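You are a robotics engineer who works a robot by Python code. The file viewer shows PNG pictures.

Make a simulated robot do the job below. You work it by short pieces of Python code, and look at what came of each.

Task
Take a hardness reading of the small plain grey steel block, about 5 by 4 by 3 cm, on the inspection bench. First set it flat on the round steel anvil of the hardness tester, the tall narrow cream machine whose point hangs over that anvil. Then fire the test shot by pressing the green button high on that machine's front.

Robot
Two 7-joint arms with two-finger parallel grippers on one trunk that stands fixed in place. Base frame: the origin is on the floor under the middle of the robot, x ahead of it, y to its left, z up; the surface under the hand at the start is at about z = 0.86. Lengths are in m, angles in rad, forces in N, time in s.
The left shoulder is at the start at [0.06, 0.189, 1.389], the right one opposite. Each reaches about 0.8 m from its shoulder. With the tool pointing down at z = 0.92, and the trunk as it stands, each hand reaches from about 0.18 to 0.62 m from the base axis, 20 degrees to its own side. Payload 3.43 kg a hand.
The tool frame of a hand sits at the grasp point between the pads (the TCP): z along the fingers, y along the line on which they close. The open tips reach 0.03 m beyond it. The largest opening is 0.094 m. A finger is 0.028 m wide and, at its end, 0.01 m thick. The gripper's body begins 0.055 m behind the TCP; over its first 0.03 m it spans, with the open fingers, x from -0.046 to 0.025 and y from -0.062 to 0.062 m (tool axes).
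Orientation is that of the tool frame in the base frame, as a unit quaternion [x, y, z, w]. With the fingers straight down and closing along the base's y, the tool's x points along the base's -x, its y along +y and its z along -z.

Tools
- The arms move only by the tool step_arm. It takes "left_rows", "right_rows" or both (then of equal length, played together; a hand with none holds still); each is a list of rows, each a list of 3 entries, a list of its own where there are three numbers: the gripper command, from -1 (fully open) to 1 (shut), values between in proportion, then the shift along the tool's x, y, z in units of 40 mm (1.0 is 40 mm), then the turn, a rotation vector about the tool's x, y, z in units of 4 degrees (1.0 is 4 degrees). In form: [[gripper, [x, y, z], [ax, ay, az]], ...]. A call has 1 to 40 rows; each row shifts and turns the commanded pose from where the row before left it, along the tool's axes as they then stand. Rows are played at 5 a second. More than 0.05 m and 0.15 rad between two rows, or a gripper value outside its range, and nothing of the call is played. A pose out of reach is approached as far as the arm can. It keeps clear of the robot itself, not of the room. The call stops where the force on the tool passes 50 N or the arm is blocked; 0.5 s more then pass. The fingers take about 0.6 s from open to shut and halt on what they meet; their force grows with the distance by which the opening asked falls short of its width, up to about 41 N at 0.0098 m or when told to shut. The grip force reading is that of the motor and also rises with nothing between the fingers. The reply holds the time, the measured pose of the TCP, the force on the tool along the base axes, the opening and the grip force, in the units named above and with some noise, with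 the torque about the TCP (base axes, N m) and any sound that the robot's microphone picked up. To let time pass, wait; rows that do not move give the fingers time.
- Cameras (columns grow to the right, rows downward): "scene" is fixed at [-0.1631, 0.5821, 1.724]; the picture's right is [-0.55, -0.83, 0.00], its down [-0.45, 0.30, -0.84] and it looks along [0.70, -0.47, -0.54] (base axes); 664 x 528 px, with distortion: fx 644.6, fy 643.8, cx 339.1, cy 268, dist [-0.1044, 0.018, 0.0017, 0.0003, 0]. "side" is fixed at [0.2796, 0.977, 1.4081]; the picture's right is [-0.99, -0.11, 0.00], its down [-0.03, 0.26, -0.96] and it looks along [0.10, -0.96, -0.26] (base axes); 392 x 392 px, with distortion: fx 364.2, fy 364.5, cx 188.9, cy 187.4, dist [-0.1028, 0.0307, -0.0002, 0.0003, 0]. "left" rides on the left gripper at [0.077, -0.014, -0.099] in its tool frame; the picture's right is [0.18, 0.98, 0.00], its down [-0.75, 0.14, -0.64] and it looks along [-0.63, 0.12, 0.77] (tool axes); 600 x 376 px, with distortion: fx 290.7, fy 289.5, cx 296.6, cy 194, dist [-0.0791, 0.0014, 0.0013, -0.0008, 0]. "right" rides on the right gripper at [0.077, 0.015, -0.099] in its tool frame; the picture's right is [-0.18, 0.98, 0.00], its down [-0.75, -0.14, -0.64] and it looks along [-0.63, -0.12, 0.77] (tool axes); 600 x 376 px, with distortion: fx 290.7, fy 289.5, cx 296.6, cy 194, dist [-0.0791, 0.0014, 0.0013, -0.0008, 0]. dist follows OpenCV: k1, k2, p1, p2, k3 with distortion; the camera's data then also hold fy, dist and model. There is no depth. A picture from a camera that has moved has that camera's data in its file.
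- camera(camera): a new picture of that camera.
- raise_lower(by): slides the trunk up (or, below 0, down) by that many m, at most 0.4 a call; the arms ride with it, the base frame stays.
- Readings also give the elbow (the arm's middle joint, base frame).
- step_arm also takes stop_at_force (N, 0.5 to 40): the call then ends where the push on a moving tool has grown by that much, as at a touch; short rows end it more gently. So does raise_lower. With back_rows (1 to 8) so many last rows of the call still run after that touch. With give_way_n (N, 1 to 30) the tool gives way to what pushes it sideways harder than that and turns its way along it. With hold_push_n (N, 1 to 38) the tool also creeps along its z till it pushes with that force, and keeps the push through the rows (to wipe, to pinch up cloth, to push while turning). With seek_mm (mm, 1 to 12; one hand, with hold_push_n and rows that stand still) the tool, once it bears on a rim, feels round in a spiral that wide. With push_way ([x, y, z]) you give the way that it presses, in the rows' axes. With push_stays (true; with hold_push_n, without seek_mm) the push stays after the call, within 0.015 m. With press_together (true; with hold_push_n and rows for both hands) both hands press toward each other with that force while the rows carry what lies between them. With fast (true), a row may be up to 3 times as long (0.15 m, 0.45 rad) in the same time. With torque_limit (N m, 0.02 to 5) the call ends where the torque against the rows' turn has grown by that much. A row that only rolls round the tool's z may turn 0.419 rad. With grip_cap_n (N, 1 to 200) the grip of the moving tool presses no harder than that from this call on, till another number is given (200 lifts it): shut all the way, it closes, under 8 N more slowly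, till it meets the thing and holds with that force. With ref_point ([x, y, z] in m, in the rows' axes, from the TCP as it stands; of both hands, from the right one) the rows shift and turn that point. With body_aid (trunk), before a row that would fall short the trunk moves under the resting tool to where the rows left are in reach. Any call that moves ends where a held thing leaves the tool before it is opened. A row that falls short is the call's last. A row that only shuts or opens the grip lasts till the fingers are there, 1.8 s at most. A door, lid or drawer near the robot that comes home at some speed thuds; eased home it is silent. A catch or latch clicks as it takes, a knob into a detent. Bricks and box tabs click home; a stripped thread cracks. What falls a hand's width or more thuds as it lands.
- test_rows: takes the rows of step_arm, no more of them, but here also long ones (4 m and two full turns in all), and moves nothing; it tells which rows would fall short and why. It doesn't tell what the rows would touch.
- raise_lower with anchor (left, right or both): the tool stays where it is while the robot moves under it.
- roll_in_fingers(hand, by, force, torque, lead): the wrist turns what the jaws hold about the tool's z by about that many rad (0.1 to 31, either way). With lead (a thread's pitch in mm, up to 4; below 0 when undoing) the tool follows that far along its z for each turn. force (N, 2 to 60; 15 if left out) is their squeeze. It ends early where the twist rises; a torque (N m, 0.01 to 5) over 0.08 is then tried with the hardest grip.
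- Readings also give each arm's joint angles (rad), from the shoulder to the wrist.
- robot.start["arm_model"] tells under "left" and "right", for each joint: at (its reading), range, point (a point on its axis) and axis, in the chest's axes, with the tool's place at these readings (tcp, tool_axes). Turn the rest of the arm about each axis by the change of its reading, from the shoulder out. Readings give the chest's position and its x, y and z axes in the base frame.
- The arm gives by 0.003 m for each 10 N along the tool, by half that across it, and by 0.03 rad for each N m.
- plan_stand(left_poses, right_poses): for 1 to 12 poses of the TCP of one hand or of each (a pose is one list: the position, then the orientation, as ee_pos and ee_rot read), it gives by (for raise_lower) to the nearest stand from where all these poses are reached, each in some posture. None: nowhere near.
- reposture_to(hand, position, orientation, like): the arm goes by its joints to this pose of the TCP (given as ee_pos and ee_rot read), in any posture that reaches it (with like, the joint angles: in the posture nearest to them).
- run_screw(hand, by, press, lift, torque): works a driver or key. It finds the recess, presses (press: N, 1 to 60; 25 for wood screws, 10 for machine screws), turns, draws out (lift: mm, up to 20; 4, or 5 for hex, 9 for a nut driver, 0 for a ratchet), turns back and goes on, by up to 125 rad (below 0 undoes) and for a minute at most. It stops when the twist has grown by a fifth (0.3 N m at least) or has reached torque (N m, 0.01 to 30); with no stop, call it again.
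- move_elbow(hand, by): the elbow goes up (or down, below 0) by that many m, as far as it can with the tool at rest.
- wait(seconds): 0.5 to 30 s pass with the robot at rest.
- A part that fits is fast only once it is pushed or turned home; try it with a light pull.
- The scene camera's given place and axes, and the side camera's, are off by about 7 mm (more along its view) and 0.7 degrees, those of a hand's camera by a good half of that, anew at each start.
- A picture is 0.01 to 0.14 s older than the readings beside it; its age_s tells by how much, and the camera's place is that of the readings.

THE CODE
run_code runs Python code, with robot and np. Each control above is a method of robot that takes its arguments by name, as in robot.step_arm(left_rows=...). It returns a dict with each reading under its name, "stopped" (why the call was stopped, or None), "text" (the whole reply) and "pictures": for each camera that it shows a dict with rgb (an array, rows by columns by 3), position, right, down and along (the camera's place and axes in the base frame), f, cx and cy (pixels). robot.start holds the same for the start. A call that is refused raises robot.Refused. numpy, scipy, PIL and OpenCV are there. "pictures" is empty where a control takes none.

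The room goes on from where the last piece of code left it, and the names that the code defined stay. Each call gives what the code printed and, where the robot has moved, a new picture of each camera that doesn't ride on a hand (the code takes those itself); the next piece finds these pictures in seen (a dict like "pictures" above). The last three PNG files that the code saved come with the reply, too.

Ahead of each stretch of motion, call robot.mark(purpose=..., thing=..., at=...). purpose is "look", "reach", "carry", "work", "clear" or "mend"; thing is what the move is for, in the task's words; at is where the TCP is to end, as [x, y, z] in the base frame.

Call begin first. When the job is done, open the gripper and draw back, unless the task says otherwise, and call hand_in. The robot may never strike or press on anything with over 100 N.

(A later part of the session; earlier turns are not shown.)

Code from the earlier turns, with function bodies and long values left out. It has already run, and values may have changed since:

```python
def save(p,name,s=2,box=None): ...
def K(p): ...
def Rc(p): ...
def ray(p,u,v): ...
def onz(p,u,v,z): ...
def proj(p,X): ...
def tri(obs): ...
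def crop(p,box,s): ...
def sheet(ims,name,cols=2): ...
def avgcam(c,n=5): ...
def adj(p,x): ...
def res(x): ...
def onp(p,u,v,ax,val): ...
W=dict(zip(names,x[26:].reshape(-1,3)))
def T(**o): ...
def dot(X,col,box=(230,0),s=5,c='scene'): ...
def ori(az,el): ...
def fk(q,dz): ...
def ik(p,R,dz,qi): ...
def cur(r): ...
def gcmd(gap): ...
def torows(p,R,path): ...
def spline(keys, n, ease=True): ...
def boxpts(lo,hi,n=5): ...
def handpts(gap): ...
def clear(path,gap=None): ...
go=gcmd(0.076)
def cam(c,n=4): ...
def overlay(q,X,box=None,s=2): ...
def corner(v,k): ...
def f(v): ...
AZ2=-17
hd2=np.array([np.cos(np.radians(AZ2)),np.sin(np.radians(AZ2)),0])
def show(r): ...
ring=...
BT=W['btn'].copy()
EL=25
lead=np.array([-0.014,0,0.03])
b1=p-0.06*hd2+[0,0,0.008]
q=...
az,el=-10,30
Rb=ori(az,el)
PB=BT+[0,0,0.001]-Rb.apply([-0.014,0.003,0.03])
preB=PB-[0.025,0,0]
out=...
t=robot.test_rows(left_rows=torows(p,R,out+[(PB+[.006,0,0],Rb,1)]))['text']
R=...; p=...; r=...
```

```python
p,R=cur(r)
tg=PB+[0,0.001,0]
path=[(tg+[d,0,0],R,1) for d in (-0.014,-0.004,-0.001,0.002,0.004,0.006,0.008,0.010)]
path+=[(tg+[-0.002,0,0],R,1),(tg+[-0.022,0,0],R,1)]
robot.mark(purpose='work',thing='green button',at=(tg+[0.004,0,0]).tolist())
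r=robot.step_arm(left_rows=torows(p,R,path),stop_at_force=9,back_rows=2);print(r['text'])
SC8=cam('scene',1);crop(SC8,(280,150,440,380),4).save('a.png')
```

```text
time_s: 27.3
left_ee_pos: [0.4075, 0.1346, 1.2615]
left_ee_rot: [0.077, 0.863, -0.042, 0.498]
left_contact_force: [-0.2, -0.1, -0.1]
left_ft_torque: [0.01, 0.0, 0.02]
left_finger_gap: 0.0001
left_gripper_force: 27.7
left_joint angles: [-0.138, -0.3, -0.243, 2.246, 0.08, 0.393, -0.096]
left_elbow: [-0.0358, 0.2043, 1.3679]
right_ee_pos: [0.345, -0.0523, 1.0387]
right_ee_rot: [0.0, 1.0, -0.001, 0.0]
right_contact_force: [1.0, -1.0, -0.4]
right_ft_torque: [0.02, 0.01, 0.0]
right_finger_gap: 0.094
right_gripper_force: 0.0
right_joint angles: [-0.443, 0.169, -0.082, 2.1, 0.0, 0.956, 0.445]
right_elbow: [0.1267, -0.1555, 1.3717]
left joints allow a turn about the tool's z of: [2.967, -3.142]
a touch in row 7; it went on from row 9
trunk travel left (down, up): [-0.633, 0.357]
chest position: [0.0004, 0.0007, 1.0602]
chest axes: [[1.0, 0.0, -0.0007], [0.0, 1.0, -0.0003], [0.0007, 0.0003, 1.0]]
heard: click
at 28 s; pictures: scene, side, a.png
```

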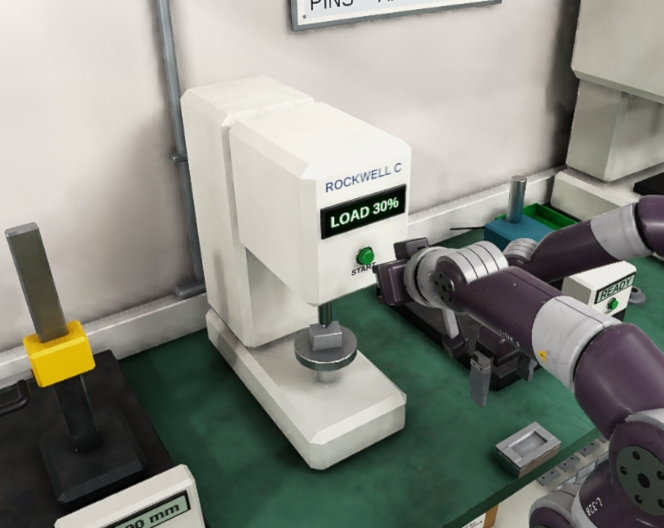

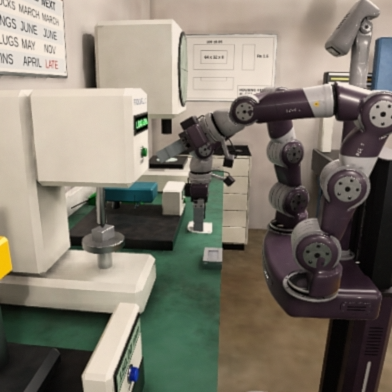

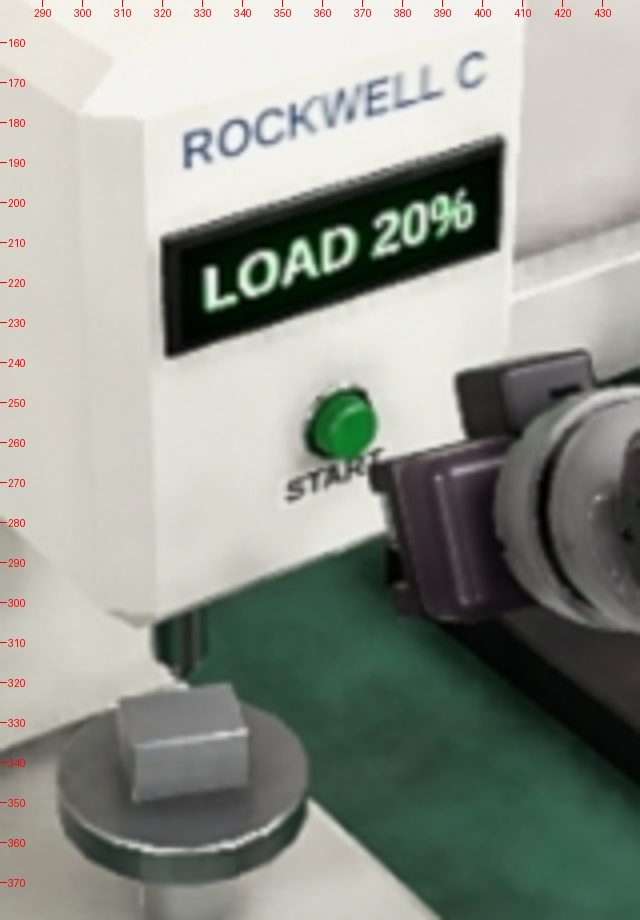

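```python
p,R=cur(r)
end=[0.345,0.17,1.24]
path=spline([[*p,-10,30,1],[*end,-5,55,-1]],6)
print(clear(path))
t=robot.test_rows(left_rows=torows(p,R,path))['text'];print(t)
if 'every row' in t:
    robot.mark(purpose='clear',thing='green button',at=end)
    r=robot.step_arm(left_rows=torows(p,R,path));show(r)
a=cam('scene',1)
r=robot.wait(seconds=3);print(r['text'])
b=cam('scene',1)
sheet([crop(a,(280,150,440,380),4),crop(b,(280,150,440,380),4)],'a.png')
```

```text
{}
left hand would fall short: row 6 (row 6: joint 2, 6 at its end (1 is at the shoulder); short by 0.005 m and 0.035 rad; the last pose is in reach with the trunk moved by 0.05 m; with body_aid the robot looks for a place from which the rows are in reach)
time_s: 31.3
left_ee_pos: [0.4072, 0.1347, 1.2616]
left_ee_rot: [0.077, 0.863, -0.042, 0.498]
left_contact_force: [0.3, -0.4, -0.1]
left_mean force: [0.1, 0.1, 0.09]
left_ft_torque: [-0.01, -0.05, -0.02]
left_finger_gap: 0.0001
left_gripper_force: 28.3
left_joint angles: [-0.138, -0.3, -0.243, 2.244, 0.08, 0.394, -0.096]
left_elbow: [-0.0396, 0.1995, 1.3662]
right_ee_pos: [0.3447, -0.0522, 1.0388]
right_ee_rot: [0.0, 1.0, -0.001, 0.001]
right_contact_force: [-0.5, 0.2, 0.2]
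right_mean force: [-0.03, -0.05, 0.1]
right_ft_torque: [0.02, 0.01, -0.02]
right_finger_gap: 0.094
right_gripper_force: 0.0
right_joint angles: [-0.443, 0.169, -0.082, 2.1, 0.0, 0.956, 0.445]
right_elbow: [0.1267, -0.1555, 1.3717]
trunk travel left (down, up): [-0.633, 0.357]
chest position: [0.0001, 0.0007, 1.0602]
chest axes: [[1.0, 0.0, -0.0004], [0.0, 1.0, -0.0003], [0.0004, 0.0003, 1.0]]
at 31 s; pictures: scene, side, a.png
```

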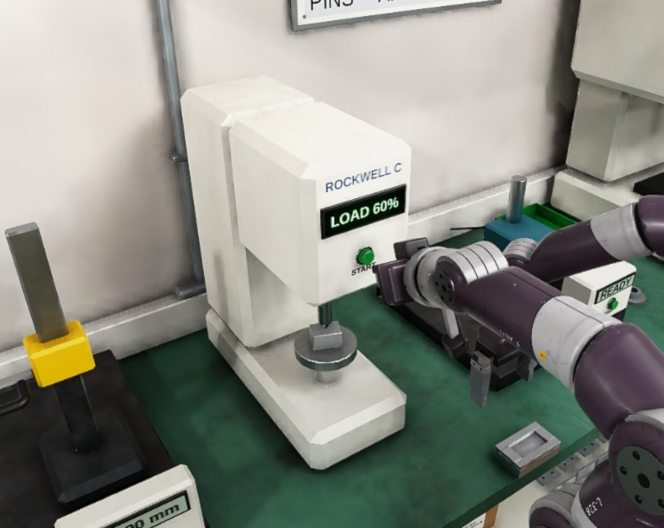

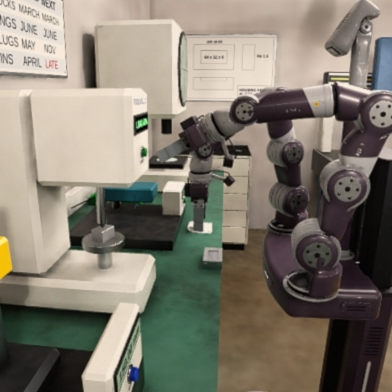

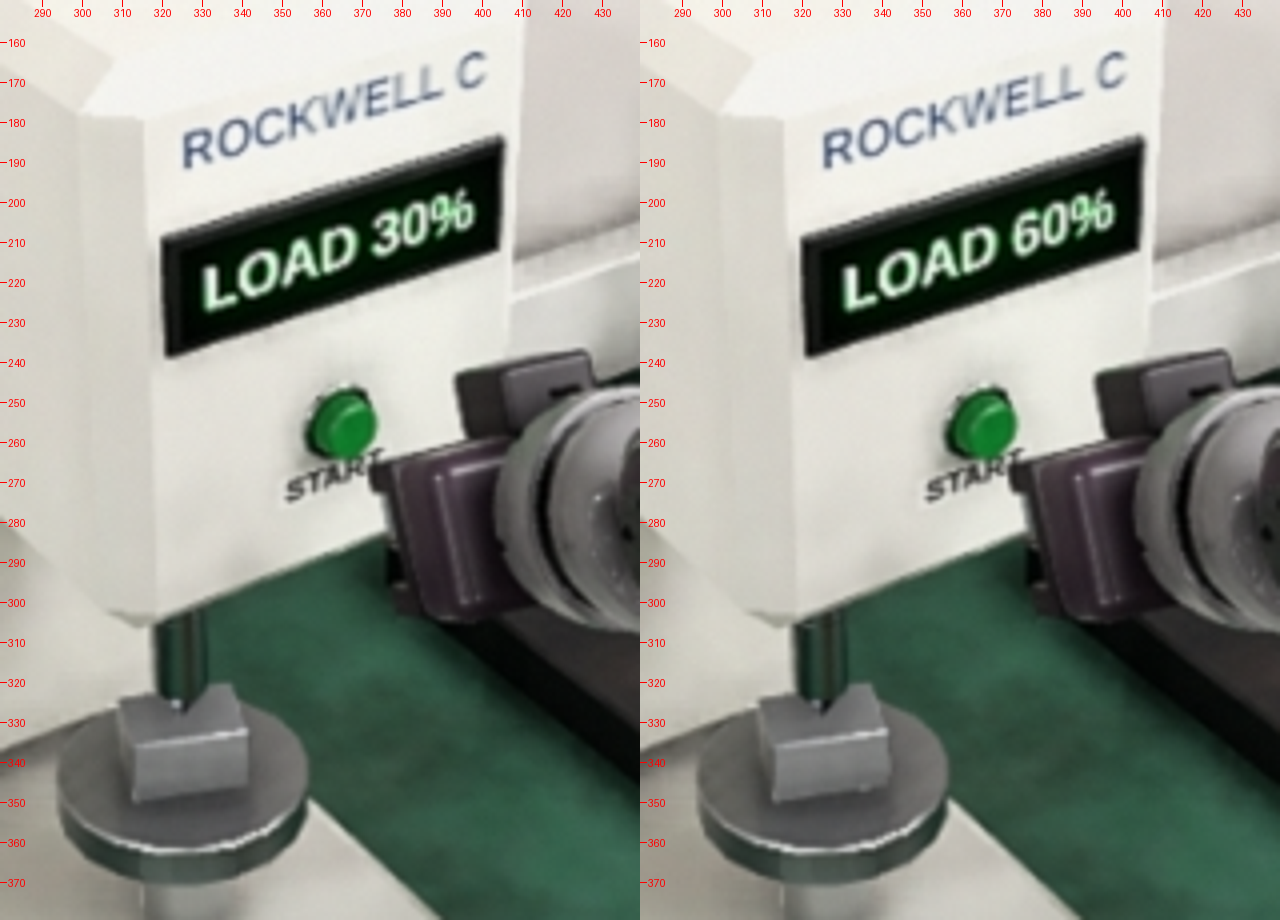

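```python
p,R=cur(r)
for end,e in [([0.345,0.17,1.18],55),([0.355,0.17,1.18],52),([0.365,0.17,1.19],48)]:
    path=spline([[*p,-10,30,1],[*end,-7,e,-1]],7)
    t=robot.test_rows(left_rows=torows(p,R,path))['text'];print(end,t,clear(path))
    if 'every row' in t:
        robot.mark(purpose='clear',thing='green button',at=end)
        r=robot.step_arm(left_rows=torows(p,R,path));show(r)
        r=robot.wait(seconds=3);print(r['text'])
        break
b=cam('scene',1)
sheet([crop(b,(280,150,440,380),4),crop(cam('side',1),(60,80,220,310),4)],'a.png')
```

```text
[0.345, 0.17, 1.18] every row is in reach {}
None {'time_s': 33.1, 'left_ee_pos': [0.3419, 0.1688, 1.1802], 'left_ee_rot': [0.057, 0.952, -0.019, 0.301], 'left_contact_force': [-0.1, 0.4, -0.3], 'left_ft_torque': [0.01, -0.01, -0.03], 'left_finger_gap': 0.0936, 'left_gripper_force': 0.1, 'left_joint angles': [-0.04, -0.33, -0.234, 2.318, 0.066, 0.777, -0.112], 'left_elbow': [-0.0466, 0.1936, 1.3619], "left joints allow a turn about the tool's z of": [2.793, -3.142]}
time_s: 36.1
left_ee_pos: [0.3425, 0.1674, 1.1803]
left_ee_rot: [0.057, 0.952, -0.019, 0.301]
left_contact_force: [0.0, -0.2, 0.3]
left_mean force: [0.04, -0.07, -0.14]
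left_ft_torque: [0.0, 0.02, 0.0]
left_finger_gap: 0.0936
left_gripper_force: 0.1
left_joint angles: [-0.044, -0.33, -0.237, 2.321, 0.063, 0.775, -0.108]
left_elbow: [-0.0466, 0.1936, 1.3619]
right_ee_pos: [0.3447, -0.0522, 1.0389]
right_ee_rot: [0.0, 1.0, -0.001, 0.001]
right_contact_force: [0.6, -0.3, 0.1]
right_mean force: [0.04, -0.01, 0.03]
right_ft_torque: [0.01, -0.02, 0.03]
right_finger_gap: 0.094
right_gripper_force: 0.0
right_joint angles: [-0.443, 0.169, -0.082, 2.1, 0.0, 0.956, 0.445]
right_elbow: [0.1267, -0.1555, 1.3717]
trunk travel left (down, up): [-0.633, 0.357]
chest position: [-0.0, 0.0007, 1.0602]
chest axes: [[1.0, 0.0, -0.0003], [0.0, 1.0, -0.0003], [0.0003, 0.0003, 1.0]]
at 36 s; pictures: scene, side, a.png
```

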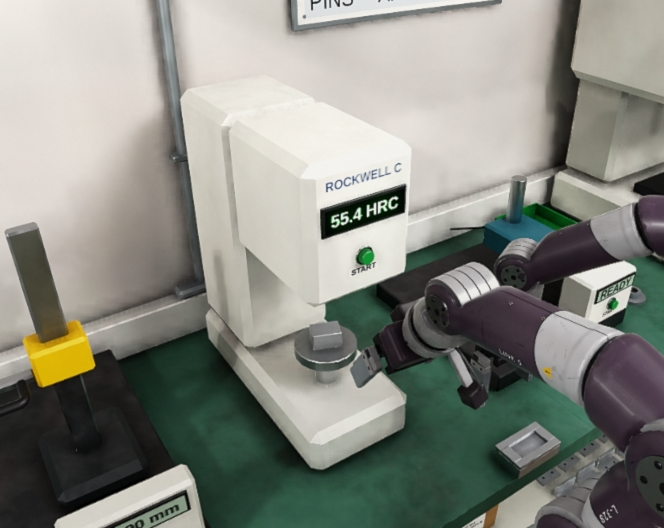

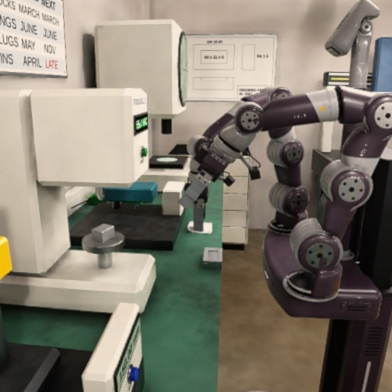

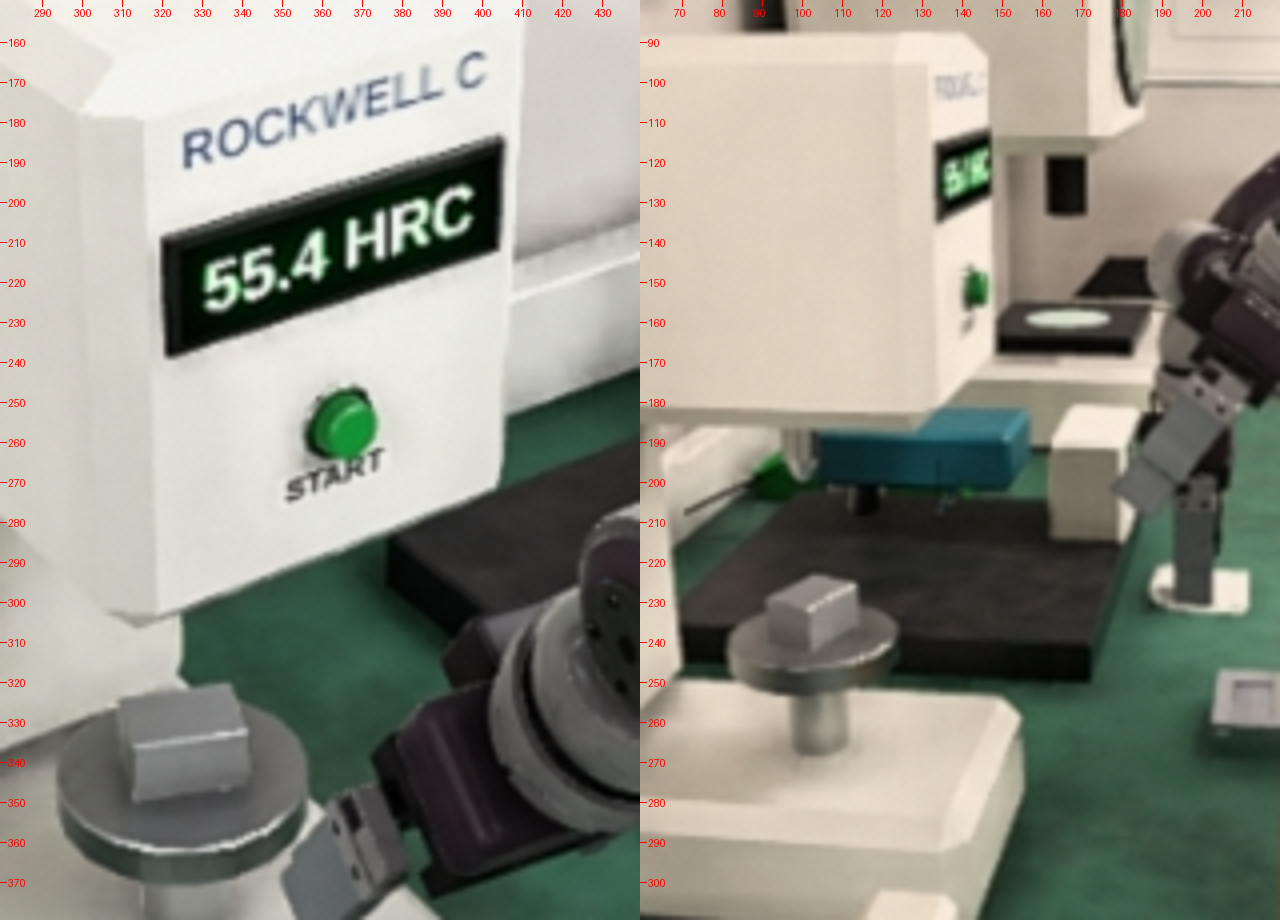

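Request:
hand_in()

```text
Handed in.
```

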